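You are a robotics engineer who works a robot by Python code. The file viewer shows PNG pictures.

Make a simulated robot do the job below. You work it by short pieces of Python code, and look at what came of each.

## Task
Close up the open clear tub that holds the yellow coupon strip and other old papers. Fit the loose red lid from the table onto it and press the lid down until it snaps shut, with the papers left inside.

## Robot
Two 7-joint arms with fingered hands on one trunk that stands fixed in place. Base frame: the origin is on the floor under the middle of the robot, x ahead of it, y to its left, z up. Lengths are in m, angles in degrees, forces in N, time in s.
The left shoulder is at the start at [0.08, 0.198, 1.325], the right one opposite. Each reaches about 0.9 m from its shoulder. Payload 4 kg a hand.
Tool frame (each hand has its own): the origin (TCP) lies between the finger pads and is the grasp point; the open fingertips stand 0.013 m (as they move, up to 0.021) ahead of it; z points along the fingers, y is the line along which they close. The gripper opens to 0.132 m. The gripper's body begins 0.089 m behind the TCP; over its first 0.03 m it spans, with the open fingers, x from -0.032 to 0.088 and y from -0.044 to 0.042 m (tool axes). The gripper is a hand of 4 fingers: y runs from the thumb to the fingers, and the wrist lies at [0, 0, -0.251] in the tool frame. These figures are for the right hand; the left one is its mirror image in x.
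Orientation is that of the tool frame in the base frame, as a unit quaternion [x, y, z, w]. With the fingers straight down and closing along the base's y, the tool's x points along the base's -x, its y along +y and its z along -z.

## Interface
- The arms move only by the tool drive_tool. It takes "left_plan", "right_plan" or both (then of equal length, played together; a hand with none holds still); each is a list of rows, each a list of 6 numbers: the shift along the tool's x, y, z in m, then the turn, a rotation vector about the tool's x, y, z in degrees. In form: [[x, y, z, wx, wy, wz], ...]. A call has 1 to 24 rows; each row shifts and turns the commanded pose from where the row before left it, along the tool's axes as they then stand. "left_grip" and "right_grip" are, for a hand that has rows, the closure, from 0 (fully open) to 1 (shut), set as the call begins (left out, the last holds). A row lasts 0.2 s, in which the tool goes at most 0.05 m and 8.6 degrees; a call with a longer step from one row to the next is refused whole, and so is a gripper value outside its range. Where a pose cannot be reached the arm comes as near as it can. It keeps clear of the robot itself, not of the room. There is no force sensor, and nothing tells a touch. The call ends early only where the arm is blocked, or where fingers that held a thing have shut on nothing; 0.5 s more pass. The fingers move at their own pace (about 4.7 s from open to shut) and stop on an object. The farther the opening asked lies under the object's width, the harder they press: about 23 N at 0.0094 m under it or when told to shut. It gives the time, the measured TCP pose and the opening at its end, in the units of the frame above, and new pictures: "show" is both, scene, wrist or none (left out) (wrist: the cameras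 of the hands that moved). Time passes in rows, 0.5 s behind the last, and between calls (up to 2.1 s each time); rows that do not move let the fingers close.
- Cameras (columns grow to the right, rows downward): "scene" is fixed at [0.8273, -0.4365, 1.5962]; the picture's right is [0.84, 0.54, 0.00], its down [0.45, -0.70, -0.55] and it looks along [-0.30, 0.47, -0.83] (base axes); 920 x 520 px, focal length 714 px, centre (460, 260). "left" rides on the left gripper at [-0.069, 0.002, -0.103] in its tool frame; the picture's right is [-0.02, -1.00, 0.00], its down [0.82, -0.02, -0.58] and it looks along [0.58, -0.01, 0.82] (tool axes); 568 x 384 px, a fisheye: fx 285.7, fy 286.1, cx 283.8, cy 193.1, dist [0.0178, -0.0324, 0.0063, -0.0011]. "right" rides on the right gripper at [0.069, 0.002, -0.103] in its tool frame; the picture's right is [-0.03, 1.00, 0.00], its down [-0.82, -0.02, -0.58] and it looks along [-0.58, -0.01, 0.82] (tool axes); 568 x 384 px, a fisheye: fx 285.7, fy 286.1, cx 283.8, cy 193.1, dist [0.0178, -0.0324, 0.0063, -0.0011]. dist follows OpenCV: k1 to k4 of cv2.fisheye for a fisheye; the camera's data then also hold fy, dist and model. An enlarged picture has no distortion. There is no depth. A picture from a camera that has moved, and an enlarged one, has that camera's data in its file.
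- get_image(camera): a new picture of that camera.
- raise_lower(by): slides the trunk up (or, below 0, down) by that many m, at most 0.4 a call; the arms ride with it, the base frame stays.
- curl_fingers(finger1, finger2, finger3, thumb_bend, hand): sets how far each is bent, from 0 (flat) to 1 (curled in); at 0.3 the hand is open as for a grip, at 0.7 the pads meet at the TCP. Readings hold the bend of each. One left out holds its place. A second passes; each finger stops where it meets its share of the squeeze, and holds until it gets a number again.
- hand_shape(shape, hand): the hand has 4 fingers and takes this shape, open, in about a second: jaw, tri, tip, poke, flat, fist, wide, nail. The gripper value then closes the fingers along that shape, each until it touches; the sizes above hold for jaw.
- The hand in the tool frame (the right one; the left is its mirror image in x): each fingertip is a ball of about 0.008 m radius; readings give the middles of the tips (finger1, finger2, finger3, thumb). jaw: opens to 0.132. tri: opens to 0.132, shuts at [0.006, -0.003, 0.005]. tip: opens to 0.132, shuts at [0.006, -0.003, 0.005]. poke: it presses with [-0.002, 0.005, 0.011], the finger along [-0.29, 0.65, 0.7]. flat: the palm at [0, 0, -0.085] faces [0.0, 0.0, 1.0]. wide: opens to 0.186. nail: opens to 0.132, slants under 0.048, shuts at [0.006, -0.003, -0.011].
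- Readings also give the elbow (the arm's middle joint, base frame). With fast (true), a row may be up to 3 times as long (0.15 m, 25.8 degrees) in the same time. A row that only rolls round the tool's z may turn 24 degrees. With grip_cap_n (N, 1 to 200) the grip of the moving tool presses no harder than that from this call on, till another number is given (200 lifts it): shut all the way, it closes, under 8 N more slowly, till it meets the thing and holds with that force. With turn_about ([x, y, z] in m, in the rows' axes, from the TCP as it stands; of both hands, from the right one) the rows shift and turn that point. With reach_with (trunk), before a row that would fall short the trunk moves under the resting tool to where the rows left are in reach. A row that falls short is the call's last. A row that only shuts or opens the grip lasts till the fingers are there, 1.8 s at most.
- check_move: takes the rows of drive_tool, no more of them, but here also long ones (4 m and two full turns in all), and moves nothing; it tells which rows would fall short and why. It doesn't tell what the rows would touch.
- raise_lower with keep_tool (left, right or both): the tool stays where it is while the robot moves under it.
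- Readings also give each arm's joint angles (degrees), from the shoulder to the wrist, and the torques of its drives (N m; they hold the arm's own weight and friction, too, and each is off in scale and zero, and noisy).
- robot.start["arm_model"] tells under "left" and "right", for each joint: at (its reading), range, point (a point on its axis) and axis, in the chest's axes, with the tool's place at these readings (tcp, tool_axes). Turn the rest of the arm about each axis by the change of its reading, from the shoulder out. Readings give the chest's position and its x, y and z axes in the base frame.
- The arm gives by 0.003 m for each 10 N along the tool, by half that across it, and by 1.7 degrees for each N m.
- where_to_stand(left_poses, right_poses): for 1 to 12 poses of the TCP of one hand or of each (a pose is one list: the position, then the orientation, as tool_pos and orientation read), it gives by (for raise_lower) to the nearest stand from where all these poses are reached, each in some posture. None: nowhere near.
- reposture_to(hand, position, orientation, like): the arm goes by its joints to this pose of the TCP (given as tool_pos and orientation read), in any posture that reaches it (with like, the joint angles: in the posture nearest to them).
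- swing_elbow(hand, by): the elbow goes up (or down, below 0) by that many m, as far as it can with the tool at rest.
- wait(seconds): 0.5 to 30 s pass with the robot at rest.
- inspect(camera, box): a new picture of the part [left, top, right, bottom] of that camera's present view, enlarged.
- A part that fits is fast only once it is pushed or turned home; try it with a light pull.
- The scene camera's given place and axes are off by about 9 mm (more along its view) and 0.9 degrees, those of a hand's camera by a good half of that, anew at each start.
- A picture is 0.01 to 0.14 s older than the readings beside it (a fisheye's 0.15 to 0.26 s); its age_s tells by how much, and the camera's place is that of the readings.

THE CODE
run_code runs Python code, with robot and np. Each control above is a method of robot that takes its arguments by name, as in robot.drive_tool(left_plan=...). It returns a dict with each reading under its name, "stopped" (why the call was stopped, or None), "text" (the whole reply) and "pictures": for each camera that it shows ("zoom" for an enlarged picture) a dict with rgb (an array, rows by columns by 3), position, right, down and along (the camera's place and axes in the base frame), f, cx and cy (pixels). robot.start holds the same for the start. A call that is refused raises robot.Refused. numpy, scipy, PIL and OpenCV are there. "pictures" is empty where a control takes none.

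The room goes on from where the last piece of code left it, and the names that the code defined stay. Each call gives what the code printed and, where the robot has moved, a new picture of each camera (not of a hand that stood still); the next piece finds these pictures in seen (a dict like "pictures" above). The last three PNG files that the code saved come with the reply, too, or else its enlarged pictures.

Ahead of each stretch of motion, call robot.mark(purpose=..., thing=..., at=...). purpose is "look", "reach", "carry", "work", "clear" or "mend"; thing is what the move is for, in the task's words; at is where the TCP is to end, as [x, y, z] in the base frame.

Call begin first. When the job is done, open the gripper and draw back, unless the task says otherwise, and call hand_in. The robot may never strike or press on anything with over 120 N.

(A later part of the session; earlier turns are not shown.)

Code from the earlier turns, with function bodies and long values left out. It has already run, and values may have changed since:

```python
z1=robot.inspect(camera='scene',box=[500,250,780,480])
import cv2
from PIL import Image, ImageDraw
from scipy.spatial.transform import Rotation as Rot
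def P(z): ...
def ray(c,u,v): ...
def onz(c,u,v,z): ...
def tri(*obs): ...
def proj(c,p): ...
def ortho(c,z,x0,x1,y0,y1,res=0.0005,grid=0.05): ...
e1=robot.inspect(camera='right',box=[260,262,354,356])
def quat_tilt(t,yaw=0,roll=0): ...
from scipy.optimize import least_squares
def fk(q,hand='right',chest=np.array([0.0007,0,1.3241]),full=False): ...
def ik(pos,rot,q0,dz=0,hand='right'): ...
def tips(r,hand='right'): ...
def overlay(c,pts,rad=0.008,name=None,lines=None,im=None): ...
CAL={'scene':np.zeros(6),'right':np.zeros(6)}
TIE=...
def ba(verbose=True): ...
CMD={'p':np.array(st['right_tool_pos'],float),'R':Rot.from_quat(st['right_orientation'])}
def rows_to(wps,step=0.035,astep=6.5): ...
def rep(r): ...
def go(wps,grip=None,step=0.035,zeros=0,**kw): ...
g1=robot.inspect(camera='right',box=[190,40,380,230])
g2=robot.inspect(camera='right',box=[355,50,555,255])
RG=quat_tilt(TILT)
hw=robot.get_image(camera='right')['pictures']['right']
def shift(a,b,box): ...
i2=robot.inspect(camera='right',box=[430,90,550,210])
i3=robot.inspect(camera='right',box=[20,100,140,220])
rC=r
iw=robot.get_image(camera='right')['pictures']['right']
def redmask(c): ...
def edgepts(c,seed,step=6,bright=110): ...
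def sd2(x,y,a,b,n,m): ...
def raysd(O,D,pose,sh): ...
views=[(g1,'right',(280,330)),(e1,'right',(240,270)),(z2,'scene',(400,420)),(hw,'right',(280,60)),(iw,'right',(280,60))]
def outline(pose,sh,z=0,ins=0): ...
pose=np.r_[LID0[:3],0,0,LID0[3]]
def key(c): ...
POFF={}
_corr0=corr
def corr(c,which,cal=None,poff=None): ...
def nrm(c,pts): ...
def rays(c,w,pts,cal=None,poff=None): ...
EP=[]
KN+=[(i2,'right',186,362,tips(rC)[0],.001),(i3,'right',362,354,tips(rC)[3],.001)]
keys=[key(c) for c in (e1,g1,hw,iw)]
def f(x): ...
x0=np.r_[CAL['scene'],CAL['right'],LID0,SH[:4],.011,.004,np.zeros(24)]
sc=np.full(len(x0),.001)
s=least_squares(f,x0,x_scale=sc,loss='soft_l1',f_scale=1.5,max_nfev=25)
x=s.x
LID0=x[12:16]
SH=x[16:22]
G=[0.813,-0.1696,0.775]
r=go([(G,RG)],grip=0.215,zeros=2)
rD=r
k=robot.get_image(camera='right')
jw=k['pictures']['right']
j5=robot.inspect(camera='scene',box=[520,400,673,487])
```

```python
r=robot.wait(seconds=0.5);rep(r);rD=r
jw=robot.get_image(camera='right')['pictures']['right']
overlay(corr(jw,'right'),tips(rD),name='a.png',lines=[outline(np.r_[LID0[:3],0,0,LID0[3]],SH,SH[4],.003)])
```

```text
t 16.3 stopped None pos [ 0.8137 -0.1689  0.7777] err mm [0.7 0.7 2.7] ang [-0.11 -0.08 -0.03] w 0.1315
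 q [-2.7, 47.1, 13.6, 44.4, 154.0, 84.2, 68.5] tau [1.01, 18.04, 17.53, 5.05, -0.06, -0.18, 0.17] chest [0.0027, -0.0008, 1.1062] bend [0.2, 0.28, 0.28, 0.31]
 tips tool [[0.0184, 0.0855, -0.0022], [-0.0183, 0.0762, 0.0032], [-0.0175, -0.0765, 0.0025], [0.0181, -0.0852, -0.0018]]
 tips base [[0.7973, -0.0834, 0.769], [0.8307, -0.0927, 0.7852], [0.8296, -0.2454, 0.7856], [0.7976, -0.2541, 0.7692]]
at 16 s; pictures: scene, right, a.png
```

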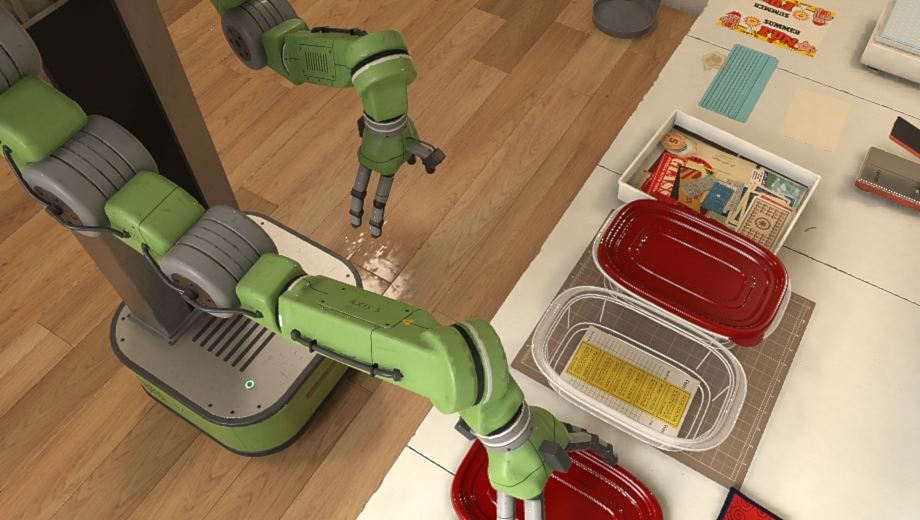

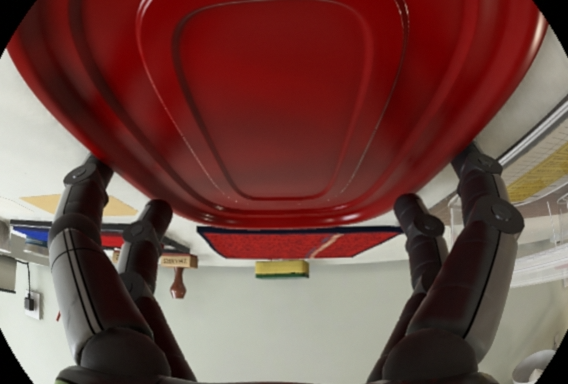

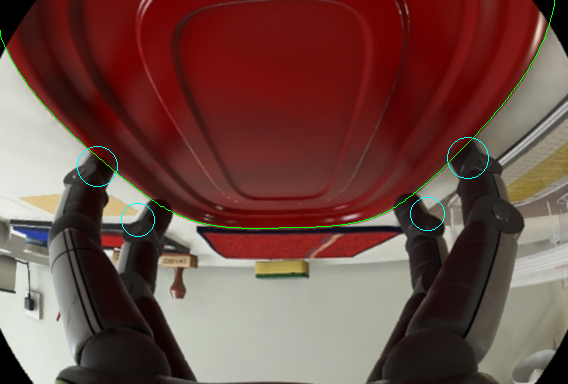

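```python
robot.mark(purpose='reach',thing='loose red lid',at=G)
r=robot.curl_fingers(finger1=0.36,finger2=0.3,finger3=0.3,thumb_bend=0.36,hand='right');rep(r);rD=r
jw=robot.get_image(camera='right')['pictures']['right']
overlay(corr(jw,'right'),tips(rD),name='a.png',lines=[outline(np.r_[LID0[:3],0,0,LID0[3]],SH,SH[4],.003)])
```

```text
t 17.2 stopped None pos [ 0.8135 -0.1692  0.7781] err mm [0.5 0.4 3.1] ang [-0.11 -0.08 -0.03] w 0.1539
 q [-2.7, 47.2, 13.6, 44.4, 153.9, 84.2, 68.5] tau [0.66, 17.74, 16.74, 4.64, 0.19, -0.15, 0.19] chest [0.0024, -0.0008, 1.1062] bend [0.2, 0.3, 0.3, 0.17]
 tips tool [[0.0179, 0.085, -0.0014], [-0.0177, 0.074, 0.0049], [-0.0183, -0.0739, 0.0051], [0.019, -0.0848, 0.0004]]
 tips base [[0.7979, -0.0842, 0.7691], [0.8309, -0.0952, 0.7838], [0.8315, -0.2431, 0.7843], [0.7979, -0.254, 0.7673]]
at 17 s; pictures: scene, right, a.png
```

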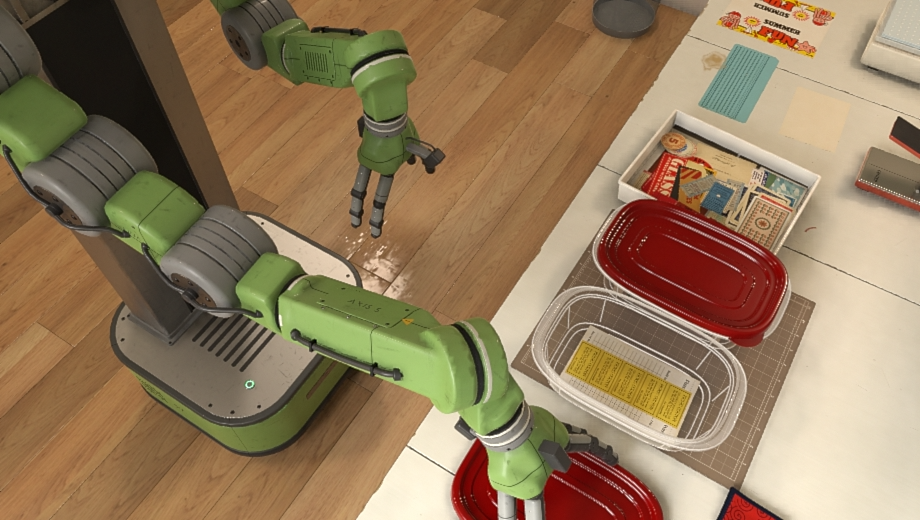

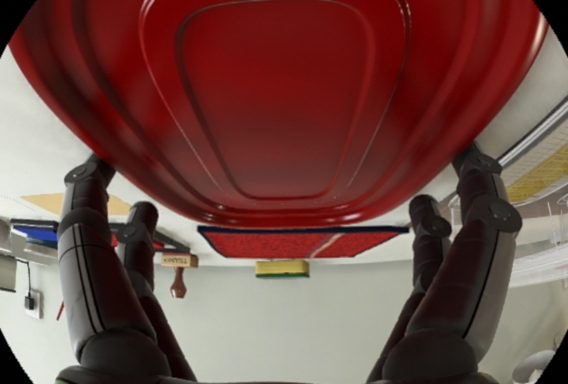

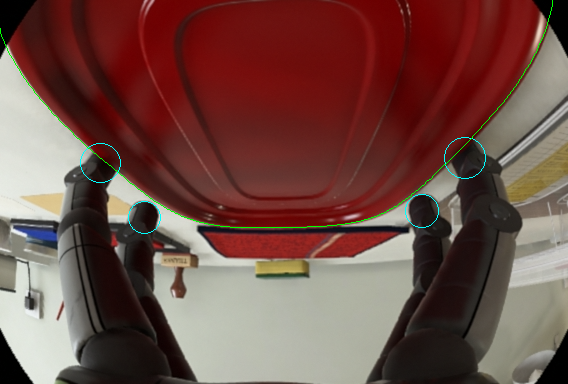

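```python
robot.mark(purpose='carry',thing='loose red lid',at=[0.813,-0.1696,0.81])
r=go([([0.813,-0.1696,0.787],RG,0.006),([0.813,-0.1696,0.81],RG,0.012)]);rE=r
kw=robot.get_image(camera='right')['pictures']['right']
def lidpose_from(r,r0=rD,pose0=np.r_[LID0[:3],0,0,LID0[3]]):
    dR=Rot.from_quat(r['right_orientation'])*Rot.from_quat(r0['right_orientation']).inv()
    return np.r_[np.array(r['right_tool_pos'])+dR.apply(pose0[:3]-np.array(r0['right_tool_pos'])),(dR*Rot.from_rotvec(pose0[3:])).as_rotvec()]
overlay(corr(kw,'right'),tips(r),name='a.png',lines=[outline(lidpose_from(r),SH,SH[4],.003)])
```

```text
t 18.4 stopped None pos [ 0.8117 -0.1698  0.8081] err mm [-1.3 -0.2 -1.9] ang [-0.03 -0.08  0.11] w 0.1535
 q [-2.7, 47.2, 16.6, 45.8, 152.0, 89.8, 66.1] tau [1.21, 21.12, 19.73, 5.67, -0.02, -0.69, 0.16] chest [0.0028, -0.0, 1.1056] bend [0.2, 0.3, 0.3, 0.18]
 tips tool [[0.0179, 0.085, -0.0014], [-0.0177, 0.074, 0.0049], [-0.0183, -0.0739, 0.0051], [0.0177, -0.0829, 0.0005]]
 tips base [[0.7959, -0.0848, 0.7992], [0.829, -0.0958, 0.8139], [0.8299, -0.2437, 0.8142], [0.7975, -0.2527, 0.7978]]
at 18 s; pictures: scene, right, a.png
```

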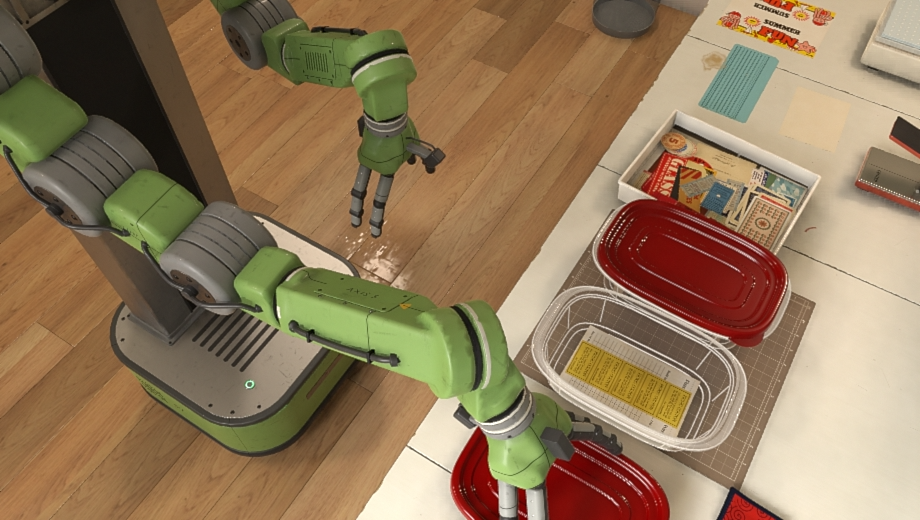

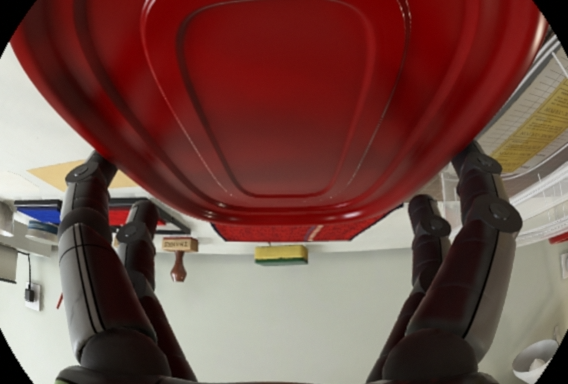

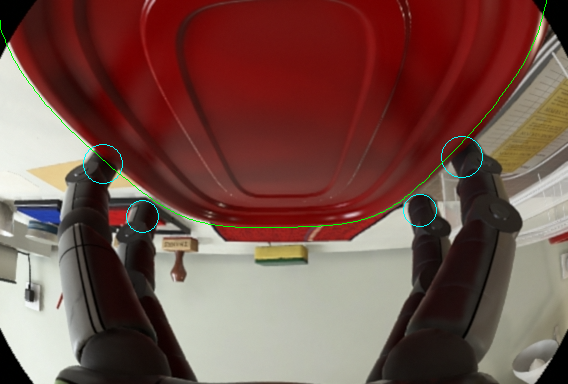

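```python
POFF.pop(key(hw),None)
t1=robot.inspect(camera='scene',box=[570,190,810,355])
pts=edgepts(t1,(460,260),6,bright=90);O,D=rays(t1,'scene',pts);p=O+D*((0.83-O[:,2])/D[:,2])[:,None]
k=~((p[:,0]>0.865)&(p[:,1]<0.15));O,D,pts=O[k],D[k],pts[k]
p2=edgepts(g2,(480,350),5);O2,D2=rays(g2,'right',p2)
def f(x): 
    ps=np.r_[x[:3],0,0,x[3]];return np.r_[raysd(O,D,ps,SH),raysd(O2,D2,ps,SH)*0.5]*1000
s=least_squares(f,[.805,.18,.825,0],x_scale=.001,loss='cauchy',f_scale=0.7);print(s.x,np.median(np.abs(s.fun)));NB=np.r_[s.x[:3],0,0,s.x[3]]
s=least_squares(lambda x:raysd(O,D,np.r_[x[:3],0,0,x[3]],SH)*1000,s.x,x_scale=.001,loss='cauchy',f_scale=0.7);print('scene only',s.x,np.median(np.abs(s.fun)))
overlay(corr(t1,'scene'),None,name='a.png',lines=[outline(NB,SH),outline(NB,SH,SH[4],.004)])
ims=[ortho(corr(c,w),0.823,0.665,0.945,-0.075,0.115,0.0004,None) for c,w in ((z1,'scene'),(g2,'right'))]
Image.fromarray(np.hstack([np.array(i) for i in ims])).save('b.png')
t2=robot.inspect(camera='right',box=[440,20,568,300])
overlay(corr(t2,'right'),None,name='c.png')
```

```text
[ 0.8066  0.1725  0.8228 -0.0315] 0.4004556706348155
scene only [ 0.8065  0.1717  0.8239 -0.0315] 0.21076733981658802
at 18 s; pictures: a.png, b.png, c.png
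```

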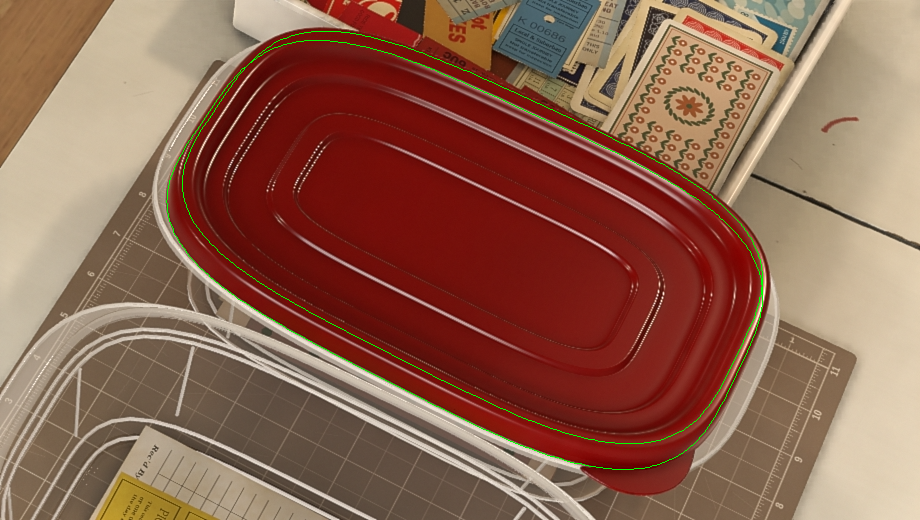

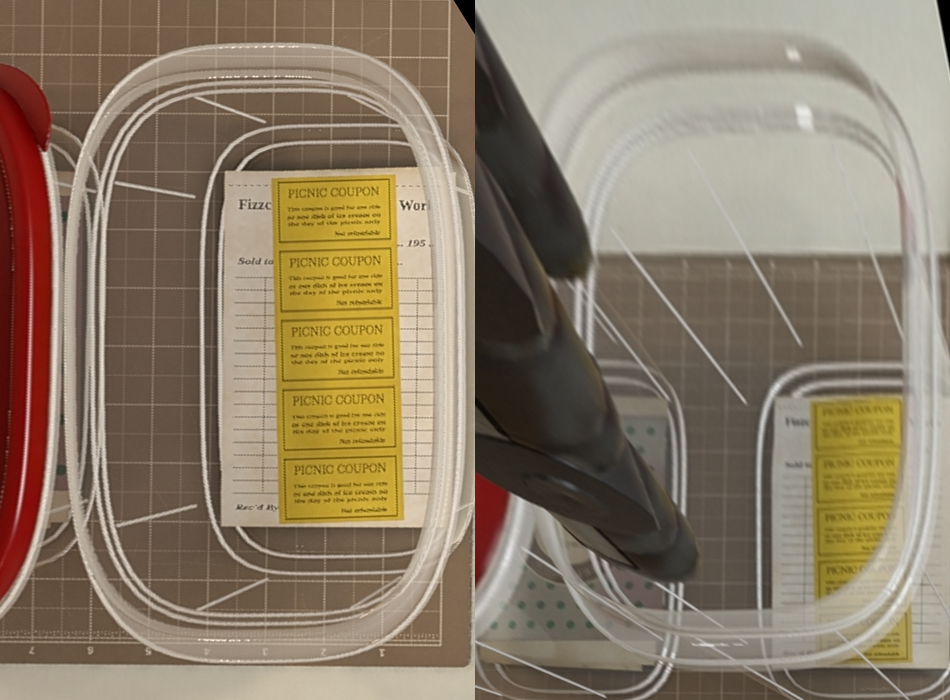

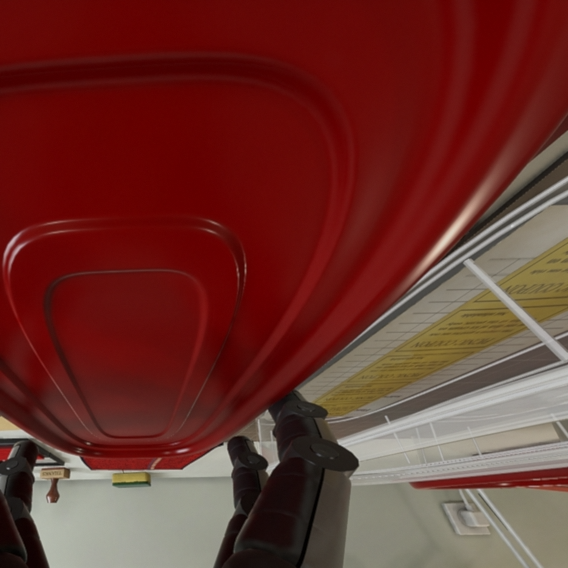

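```python
def grab(boxes): return [robot.inspect(camera='scene',box=b) for b in boxes]
BOX=[[l,t,l+153,t+87] for l in (505,635) for t in (235,310,385)]
def mosaic(zs_,z,x0,x1,y0,y1,res):
    ys=np.arange(y1,y0,-res);xs=np.arange(x0,x1,res)   # rows: -y, cols: +x
    X,Y=np.meshgrid(xs,ys);acc=np.zeros(X.shape+(3,));ws=np.zeros(X.shape)+1e-6
    for c in zs_:
        c=corr(c,'scene');uv=proj(c,np.stack([X.ravel(),Y.ravel(),np.full(X.size,z)],1)).astype(np.float32)
        u,v=uv[:,0].reshape(X.shape),uv[:,1].reshape(X.shape);H,W=c['rgb'].shape[:2]
        w=np.clip(np.minimum(np.minimum(u,W-1-u),np.minimum(v,H-1-v))-2,0,60)
        acc+=w[...,None]*cv2.remap(np.ascontiguousarray(c['rgb']),u,v,cv2.INTER_CUBIC);ws+=w
    return (acc/ws[...,None]).clip(0,255).astype(np.uint8)
M0=grab(BOX)
m=mosaic(M0,0.823,0.665,0.945,-0.08,0.13,0.00025);Image.fromarray(m).save('a.png')
```

```text
at 18 s; pictures: a.png
```

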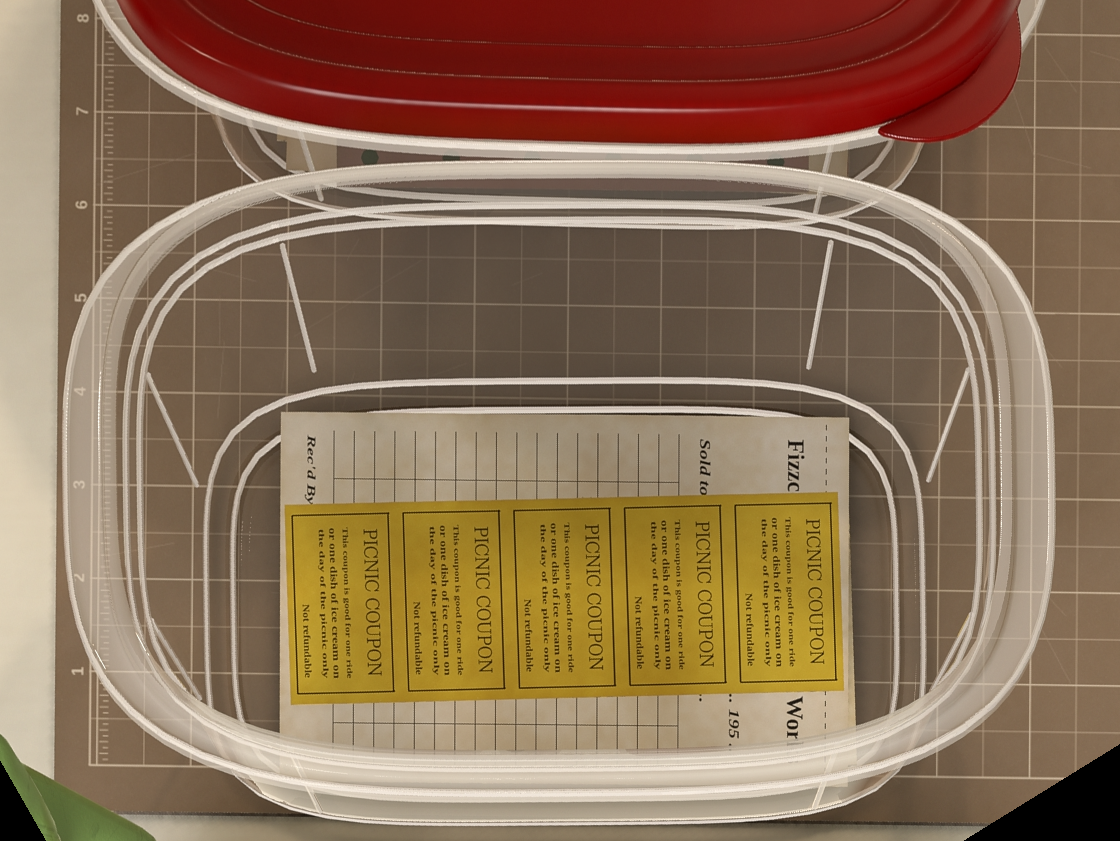

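```python
TUB=np.array([0.8046,0.011,0.823,0,0,np.radians(0.35)])
H=[0.8223,0.0110,0.864]
wp=[([0.814,-0.1696,0.858],RG,0.018),([0.815,-0.160,0.872],RG,0.018),([0.816,-0.14,0.877],RG,0.022),([0.8215,-0.015,0.875],RG,0.026),([0.822,0.003,0.87],RG,0.02),(H,RG,0.012)]
ck=robot.check_move(right_plan=rows_to(wp)[0])['text'];print(ck)
if 'every row is in reach' in ck:
    robot.mark(purpose='carry',thing='loose red lid',at=H)
    r=go(wp);rF=r
    M1=grab(BOX);lw=robot.get_image(camera='right')['pictures']['right']
    l1=robot.inspect(camera='scene',box=[500,255,780,470])
    l2=robot.inspect(camera='right',box=[30,0,540,300])
    Image.fromarray(mosaic(M1,0.823,0.665,0.945,-0.08,0.13,0.00025)).save('a.png')
    overlay(corr(l1,'scene'),tips(r),name='b.png',lines=[outline(lidpose_from(r),SH)])
    overlay(corr(l2,'right'),tips(r),name='c.png',lines=[outline(lidpose_from(r),SH,SH[4],.003)])
```

```text
every row is in reach
right fingertips at the last pose, as now bent (base frame): [[0.806, 0.096, 0.855], [0.84, 0.085, 0.87], [0.84, -0.063, 0.87], [0.807, -0.072, 0.854]]
t 21.9 stopped None pos [0.8236 0.0115 0.8644] err mm [1.3 0.5 0.4] ang [0.08 0.03 0.14] w 0.1535
 q [-19.1, 70.7, 3.8, 28.7, 144.6, 84.0, 85.5] tau [1.15, 23.51, 20.96, 6.28, -0.25, -0.79, 0.14] chest [0.0032, 0.0005, 1.1057] bend [0.2, 0.3, 0.3, 0.18]
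 tips tool [[0.0179, 0.085, -0.0014], [-0.0177, 0.074, 0.0049], [-0.0183, -0.0739, 0.0051], [0.0177, -0.0829, 0.0005]]
 tips base [[0.8078, 0.0965, 0.8557], [0.8408, 0.0855, 0.8703], [0.8418, -0.0624, 0.8703], [0.8094, -0.0714, 0.854]]
at 22 s; pictures: scene, right, a.png, b.png, c.png
```

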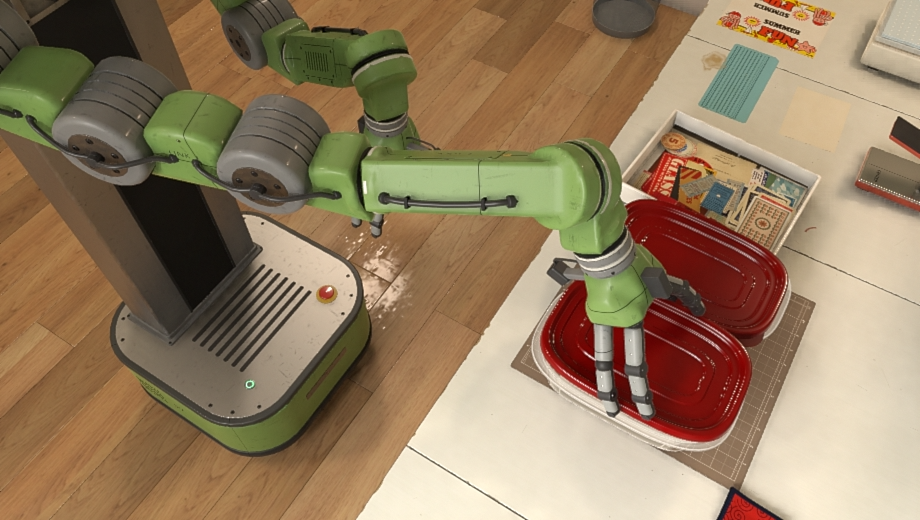

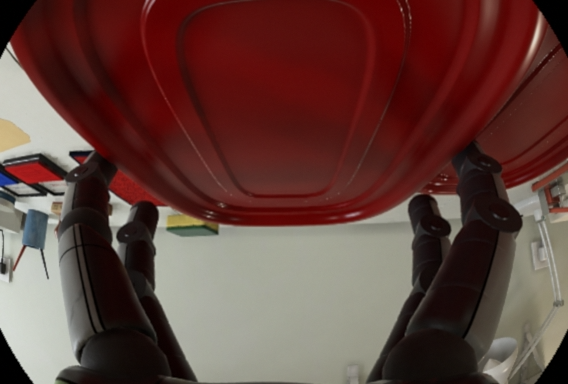

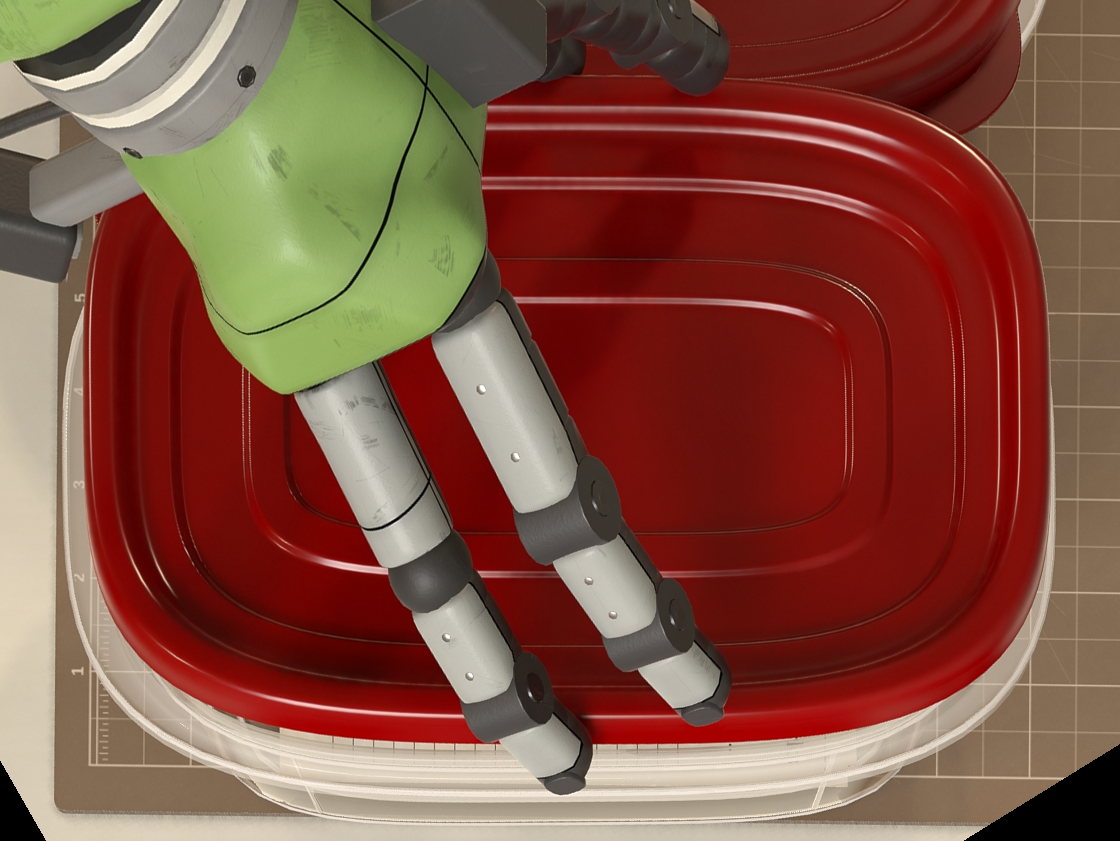

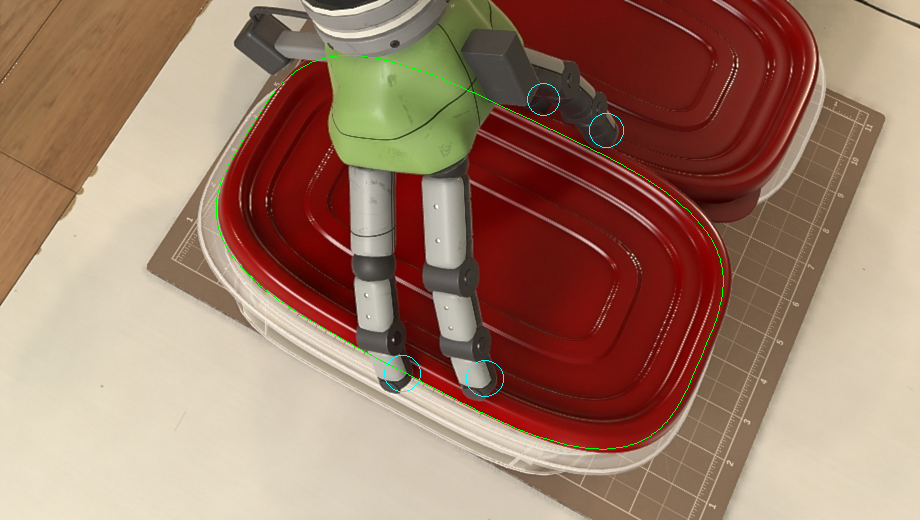

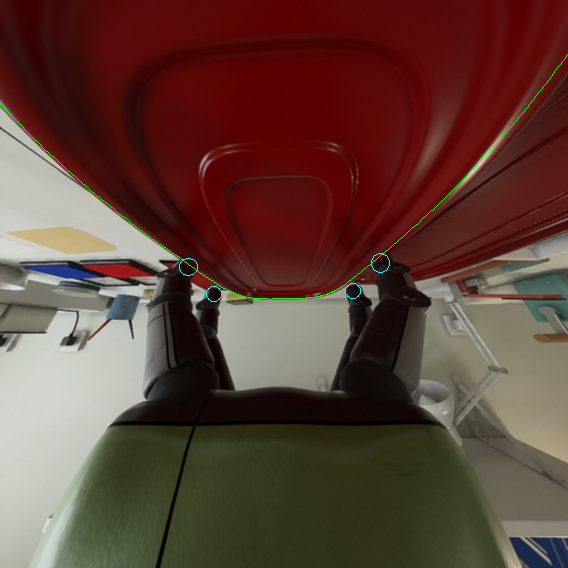

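```python
def lidedges(cams,w,pose,sh,excl=None,step=10,tol=0.006):
    Os,Ds=[],[]
    for c in cams:
        a=P(c)['rgb'];m=cv2.morphologyEx(redmask(c),cv2.MORPH_OPEN,np.ones((3,3),np.uint8));m=cv2.morphologyEx(m,cv2.MORPH_CLOSE,np.ones((7,7),np.uint8))
        cs,_=cv2.findContours(m,cv2.RETR_EXTERNAL,cv2.CHAIN_APPROX_NONE);Hh,Ww=m.shape;out=[]
        for ct in cs:
            ct=ct[:,0,:].astype(float)
            if len(ct)<60: continue
            for i in range(0,len(ct),step):
                t=ct[(i+4)%len(ct)]-ct[i-4];t/=np.linalg.norm(t)+1e-9;nn=np.array([-t[1],t[0]]);p=ct[i];q=p+nn*4
                if not(5<p[0]<Ww-6 and 5<p[1]<Hh-6):continue
                col=a[int(round(q[1])),int(round(q[0]))].astype(int)
                if col[1]<70 or col[1]>col[0]+8:continue
                out.append(p+nn*0.7)
        if out:
            O,D=rays(c,w,out);Os.append(O);Ds.append(D)
    O,D=np.concatenate(Os),np.concatenate(Ds)
    p=O+D*((pose[2]+.004-O[:,2])/D[:,2])[:,None]-pose[:3]
    k=(np.abs(raysd(O,D,pose,sh))<tol)&~((p[:,0]<-0.06)&(p[:,1]>0.03))&(p[:,1]<0.06)
    return O[k],D[k]
pk=lidpose_from(rF);print('kin',pk[:3],np.degrees(pk[3:]))
Os,Ds=lidedges(M1,'scene',pk,SH);Ow,Dw=lidedges([lw],'right',pk,SH,step=5,tol=0.01)
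print(len(Os),len(Ow))
# in-hand change from wrist pictures: at grasp vs lifted
for nm,c,rr in (('grasp',jw,rD),('lift',kw,rE)):
    p0=lidpose_from(rr);pts=edgepts(c,(280,60),4);O,D=rays(c,'right',pts,poff={});k=np.abs(raysd(O,D,p0,SH))<0.008;O,D=O[k],D[k]
    s=least_squares(lambda x:np.r_[raysd(O,D,x,SH)*np.abs(D[:,2])**.5/.0004,(x[:3]-p0[:3])/.001,(x[3:]-p0[3:])/.02],p0,x_scale=.001,loss='soft_l1')
    print(nm,(s.x[:3]-p0[:3])*1000,np.degrees(s.x[3:]-p0[3:]))
def fitscene(O,D,p0,zs=.0005,ts=.003,free_a=True):
    def f(x):
        sh=SH.copy();sh[0]+=x[6];sh[2]+=x[7]*100;sh[3]+=x[8]*100
        return np.r_[raysd(O,D,x[:6],sh)/.0004,(x[2]-p0[2])/zs,(x[3:5]-p0[3:5])/ts,x[6:]/(.001 if free_a else 1e-6)]
    s=least_squares(f,np.r_[p0,0,0,0],x_scale=.001,loss='soft_l1')
    k=np.abs(s.fun[:len(O)])<2;O,D=O[k],D[k]
    s=least_squares(f,s.x,x_scale=.001)
    print('fit',s.x[:3],np.degrees(s.x[3:6]),s.x[6:],'rms mm',(s.fun[:len(O)].std()*.4).round(3),len(O));return s.x
xf=fitscene(Os,Ds,pk)
print(corr(l1,'scene')['position'])
```

```text
kin [0.8059 0.0112 0.8457] [0.1857 0.1096 0.2746]
237 61
grasp [ 9.8717 -0.4873 -0.4784] [ 0.414   1.2855 -0.1996]
lift [10.4632 -1.5539 -0.1154] [1.9287 1.3484 0.3481]
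fit [0.8076 0.0109 0.8453] [-0.1811  0.6755  0.2192] [ 0.0001 -0.0004  0.0015] rms mm 0.161 221
[ 0.8336 -0.4204  1.587 ]
at 22 s; pictures: none, as the robot has not moved
```

```python
def lidview(c,pose,z,res=0.0004):
    c=corr(c,'right',poff={});xs=np.arange(-0.08,0.14,res);ys=np.arange(0.095,-0.095,-res);X,Y=np.meshgrid(xs,ys)
    p=Rot.from_rotvec(pose[3:6]).apply(np.stack([X.ravel(),Y.ravel(),np.full(X.size,z)],1))+pose[:3]
    uv=proj(c,p).astype(np.float32)
    return cv2.remap(np.ascontiguousarray(c['rgb']),uv[:,0].reshape(X.shape),uv[:,1].reshape(X.shape),cv2.INTER_CUBIC)
A=cv2.resize(jw['rgb'],None,fx=2,fy=2,interpolation=cv2.INTER_CUBIC);B=cv2.resize(lw['rgb'],None,fx=2,fy=2,interpolation=cv2.INTER_CUBIC)
def gam(x): return (255*(x.mean(2)/255)**.5).astype(np.uint8)
Image.fromarray(np.dstack([gam(A),gam(B),gam(B)])).save('a.png')
Image.fromarray(np.hstack([lidview(jw,lidpose_from(rD),.004),lidview(lw,lidpose_from(rF),.004)])).save('b.png')
```

```text
at 22 s; pictures: a.png, b.png
```

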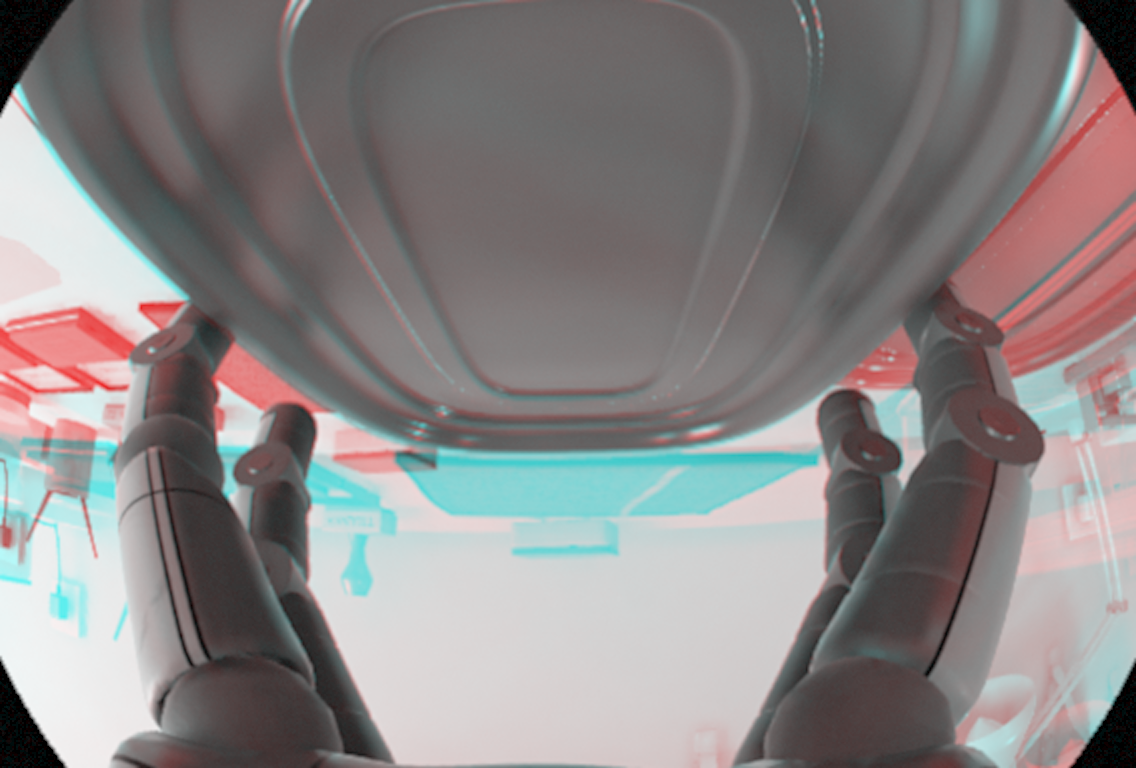

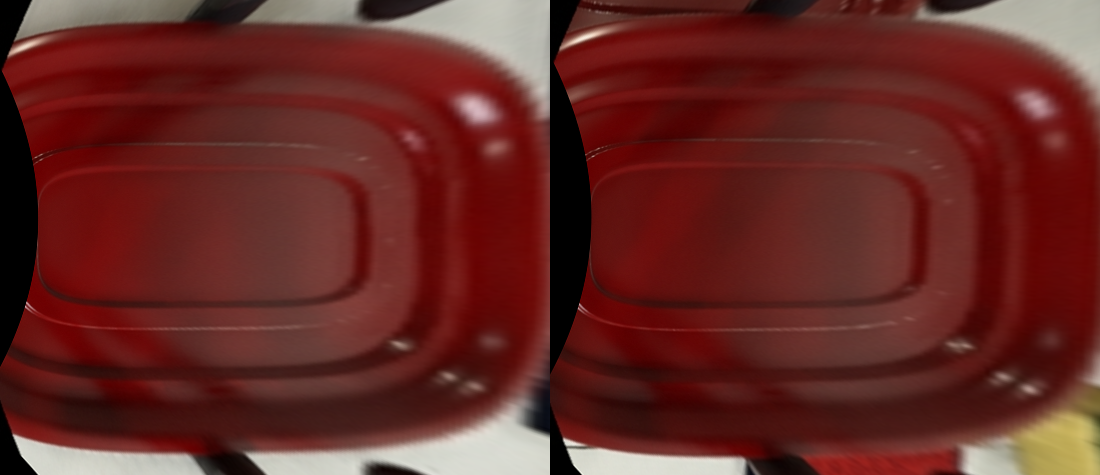

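```python
def tcp_for(lid_target,lid_now,pnow,Rnow):
    dR=Rot.from_rotvec(lid_target[3:6])*Rot.from_rotvec(lid_now[3:6]).inv()
    return lid_target[:3]+dR.apply(pnow-lid_now[:3]),dR*Rnow
now=np.r_[xf[:3],np.radians([0.2,0.6,0.22])]
tg=np.r_[0.8046,0.011,0.8315,np.radians([2.3,0,0.35])]
pn=(np.array(rF['right_tool_pos'])+CMD['p'])/2
p1,R1=tcp_for(tg,now,pn,CMD['R']);print(p1)
robot.mark(purpose='carry',thing='loose red lid',at=[float(v) for v in p1])
r=go([(p1+[0,0,0.006],R1,0.005),(p1,R1,0.003)]);rG=r
def look(r,p0,**kw):
    global M,lw2
    M=grab(BOX)
    Image.fromarray(mosaic(M,0.823,0.665,0.945,-0.08,0.13,0.00025)).save('a.png')
    O,D=lidedges(M,'scene',p0,SH);return fitscene(O,D,p0,**kw)
xg=look(r,lidpose_from(r,rF,now));print(lidpose_from(r,rF,now))
n1=robot.inspect(camera='right',box=[410,90,530,210]);Image.fromarray(P(n1)['rgb']).save('b.png')
```

```text
[0.8197 0.0107 0.8505]
t 23.2 stopped None pos [0.8196 0.0098 0.8511] err mm [-0.1057 -0.8709  0.5694] ang [-0.15 -0.31 -0.25] w 0.1535
 q [-18.7, 64.5, 6.8, 33.8, 146.1, 84.6, 85.1] tau [1.04, 22.36, 20.82, 6.18, -0.2, -0.73, 0.17] chest [0.0032, 0.0004, 1.1057] bend [0.2, 0.3, 0.3, 0.18]
 tips tool [[0.0179, 0.085, -0.0014], [-0.0177, 0.074, 0.0049], [-0.0183, -0.0739, 0.0051], [0.0177, -0.0829, 0.0005]]
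 tips base [[0.8043, 0.0951, 0.8449], [0.8371, 0.0835, 0.8597], [0.8374, -0.0643, 0.8549], [0.8052, -0.0727, 0.8377]]
fit [0.8038 0.0114 0.8315] [1.8405 0.0313 0.3575] [ 0.0001 -0.0004  0.0017] rms mm 0.143 214
[ 0.804   0.0099  0.8318  0.0363 -0.006  -0.0006]
at 23 s; pictures: scene, right, a.png, b.png
```

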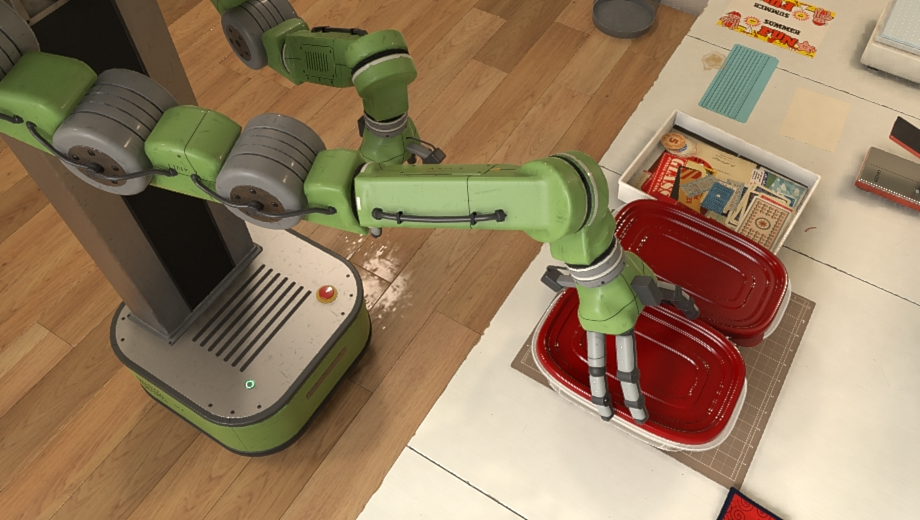

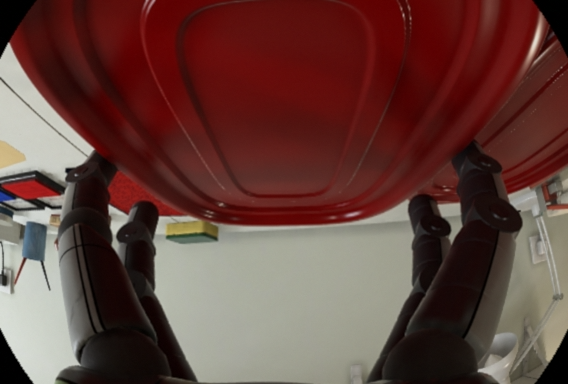

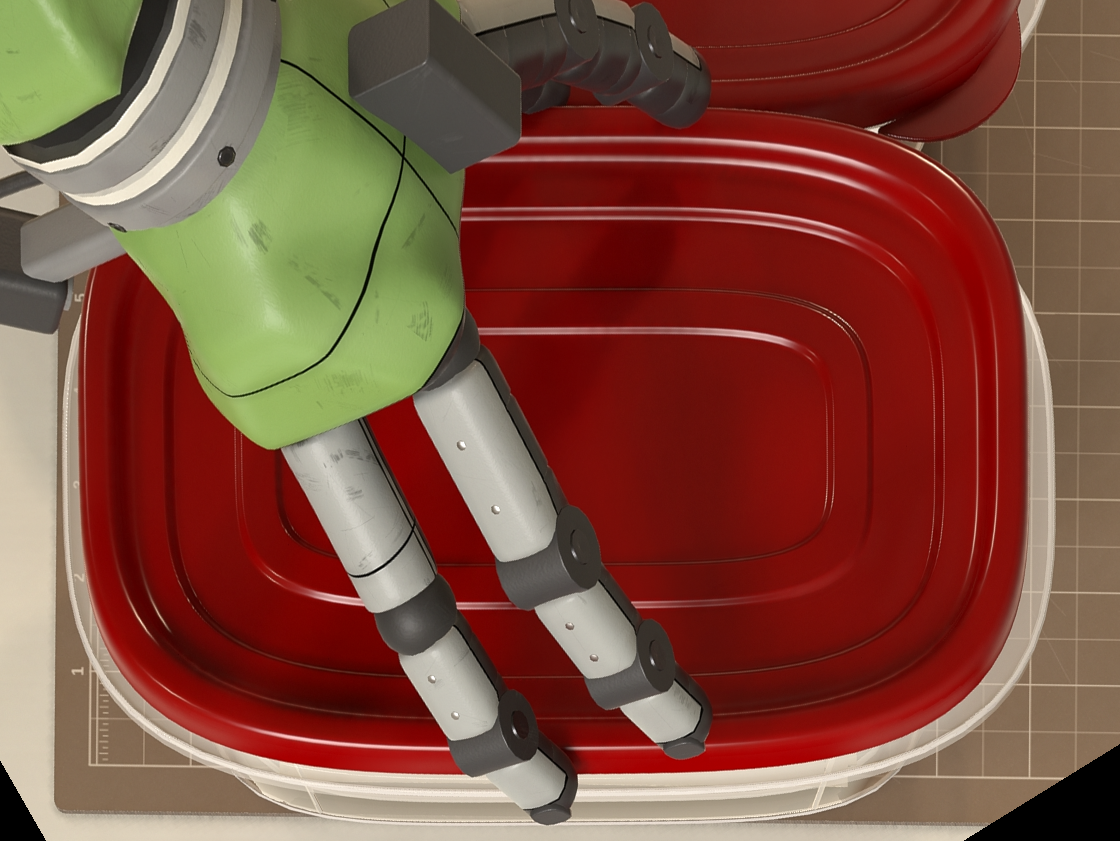

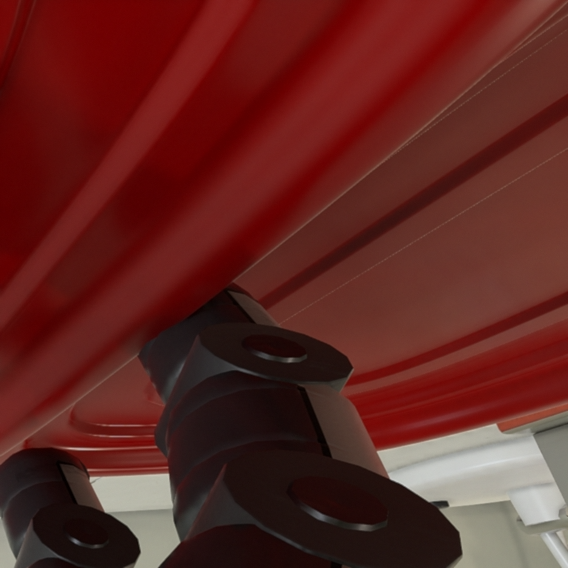

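```python
p2=CMD['p']+[0.0007,-0.0002,-0.0016]
robot.mark(purpose='carry',thing='loose red lid',at=[float(v) for v in p2])
r=go([(p2,CMD['R'])])
robot.mark(purpose='clear',thing='loose red lid',at=[float(v) for v in p2])
r=go([(p2,CMD['R'])],grip=0.075);rH=r
xh=look(r,np.r_[0.8046,0.011,0.826,0,0,0.006],zs=.005,ts=.02)
n1=robot.inspect(camera='right',box=[30,0,540,300]);Image.fromarray(P(n1)['rgb']).save('b.png')
```

```text
t 23.5 stopped None pos [0.8195 0.0112 0.8496] err mm [-0.9057  0.7291  0.6694] ang [-0.18 -0.31 -0.14] w 0.1535
 q [-18.7, 64.9, 6.4, 33.4, 146.2, 84.2, 85.3] tau [1.01, 22.36, 20.6, 6.04, -0.15, -0.77, 0.16] chest [0.0032, 0.0005, 1.1057] bend [0.2, 0.3, 0.3, 0.18]
 tips tool [[0.0179, 0.085, -0.0014], [-0.0177, 0.074, 0.0049], [-0.0183, -0.0739, 0.0051], [0.0177, -0.0829, 0.0005]]
 tips base [[0.804, 0.0965, 0.8434], [0.8368, 0.085, 0.8582], [0.8374, -0.0629, 0.8534], [0.8053, -0.0713, 0.8363]]
t 25.0 stopped None pos [0.8194 0.0111 0.8499] err mm [-1.0057  0.6291  0.9694] ang [-0.15 -0.31 -0.25] w 0.1722
 q [-18.7, 64.8, 6.4, 33.4, 146.2, 84.2, 85.3] tau [0.98, 22.4, 20.1, 5.92, -0.19, -0.71, 0.13] chest [0.0031, 0.0004, 1.1057] bend [0.11, 0.11, 0.11, 0.0]
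 tips tool [[0.0188, 0.094, -0.0074], [-0.0178, 0.0944, -0.0076], [-0.018, -0.0943, -0.0076], [0.018, -0.0936, -0.008]]
 tips base [[0.7999, 0.1052, 0.8484], [0.8298, 0.1049, 0.8695], [0.8296, -0.0837, 0.8632], [0.7999, -0.0823, 0.843]]
fit [0.8032 0.0114 0.8257] [-1.0154  0.7768  0.2396] [-0.0001 -0.0005  0.0018] rms mm 0.139 204
at 25 s; pictures: scene, right, a.png, b.png
```

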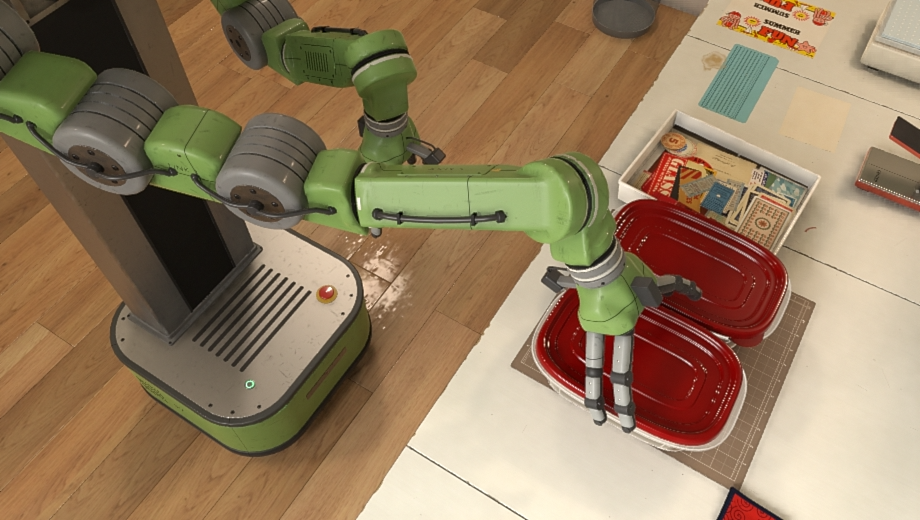

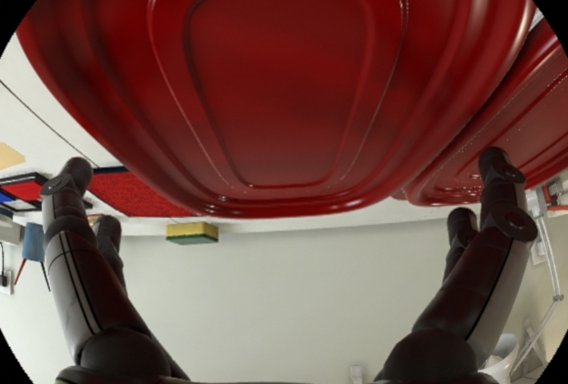

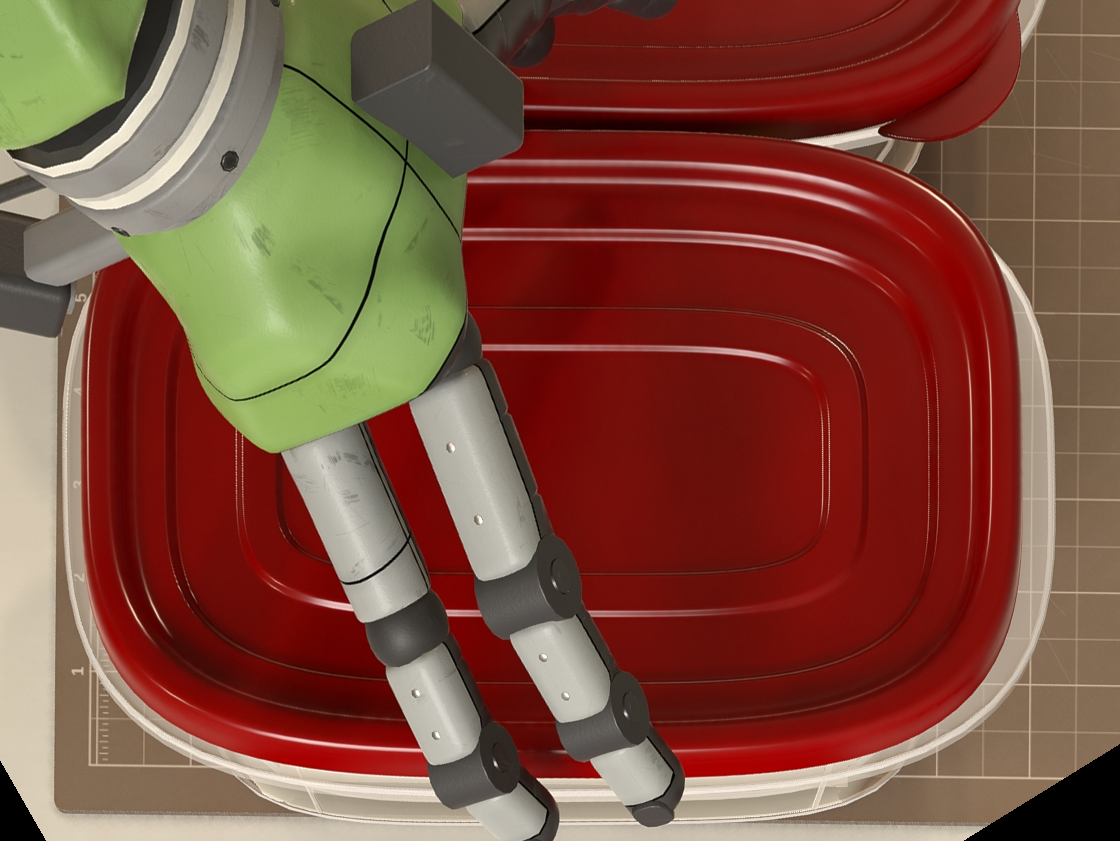

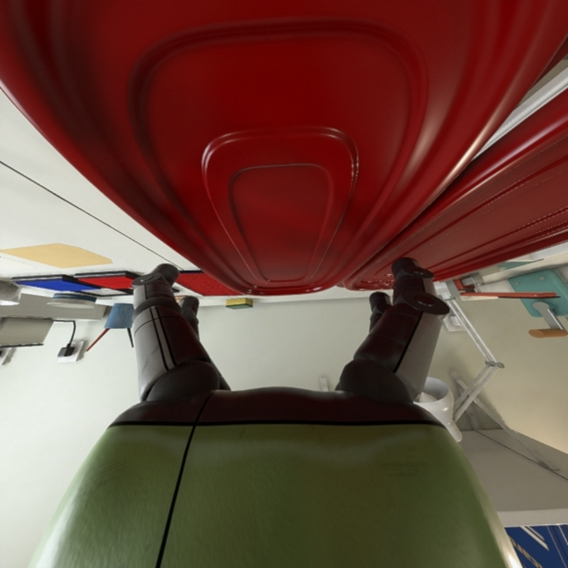

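```python
MH=M
RP=quat_tilt(33)
robot.mark(purpose='reach',thing='red lid on the tub',at=[0.8165,0.011,0.862])
r=go([([0.8165,0.011,0.877],RP,0.014)])
r=go([([0.8165,0.011,0.877],RP)],grip=1.0,zeros=1)
```

```text
t 25.9 stopped None pos [0.8149 0.0106 0.8785] err mm [-1.6 -0.4  1.5] ang [0.08 0.01 0.14] w 0.1722
 q [-19.2, 68.5, 7.3, 30.8, 143.0, 89.3, 82.8] tau [0.86, 22.61, 19.2, 5.63, -0.27, -0.59, 0.19] chest [0.0031, 0.0005, 1.1057] bend [0.11, 0.11, 0.11, 0.0]
 tips tool [[0.0188, 0.094, -0.0074], [-0.0178, 0.0944, -0.0076], [-0.018, -0.0943, -0.0076], [0.0181, -0.0936, -0.0089]]
 tips base [[0.7949, 0.1046, 0.8746], [0.8255, 0.105, 0.8947], [0.8261, -0.0837, 0.8945], [0.7951, -0.083, 0.876]]
t 31.6 stopped None pos [0.8153 0.0106 0.8777] err mm [-1.2 -0.4  0.7] ang [0.08 0.01 0.14] w 0.0184
 q [-19.2, 68.5, 7.3, 30.7, 143.0, 89.3, 82.8] tau [1.06, 22.66, 20.07, 5.87, -0.21, -0.67, 0.18] chest [0.0031, 0.0005, 1.1057] bend [0.64, 0.64, 0.65, 0.64]
 tips tool [[0.0179, 0.0167, 0.0045], [-0.0186, 0.0174, 0.0047], [-0.0177, -0.0151, 0.0066], [0.0182, -0.0192, 0.0048]]
 tips base [[0.8027, 0.0273, 0.8642], [0.8334, 0.028, 0.8839], [0.8338, -0.0045, 0.8818], [0.8027, -0.0086, 0.8637]]
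at 32 s; pictures: scene, right
```

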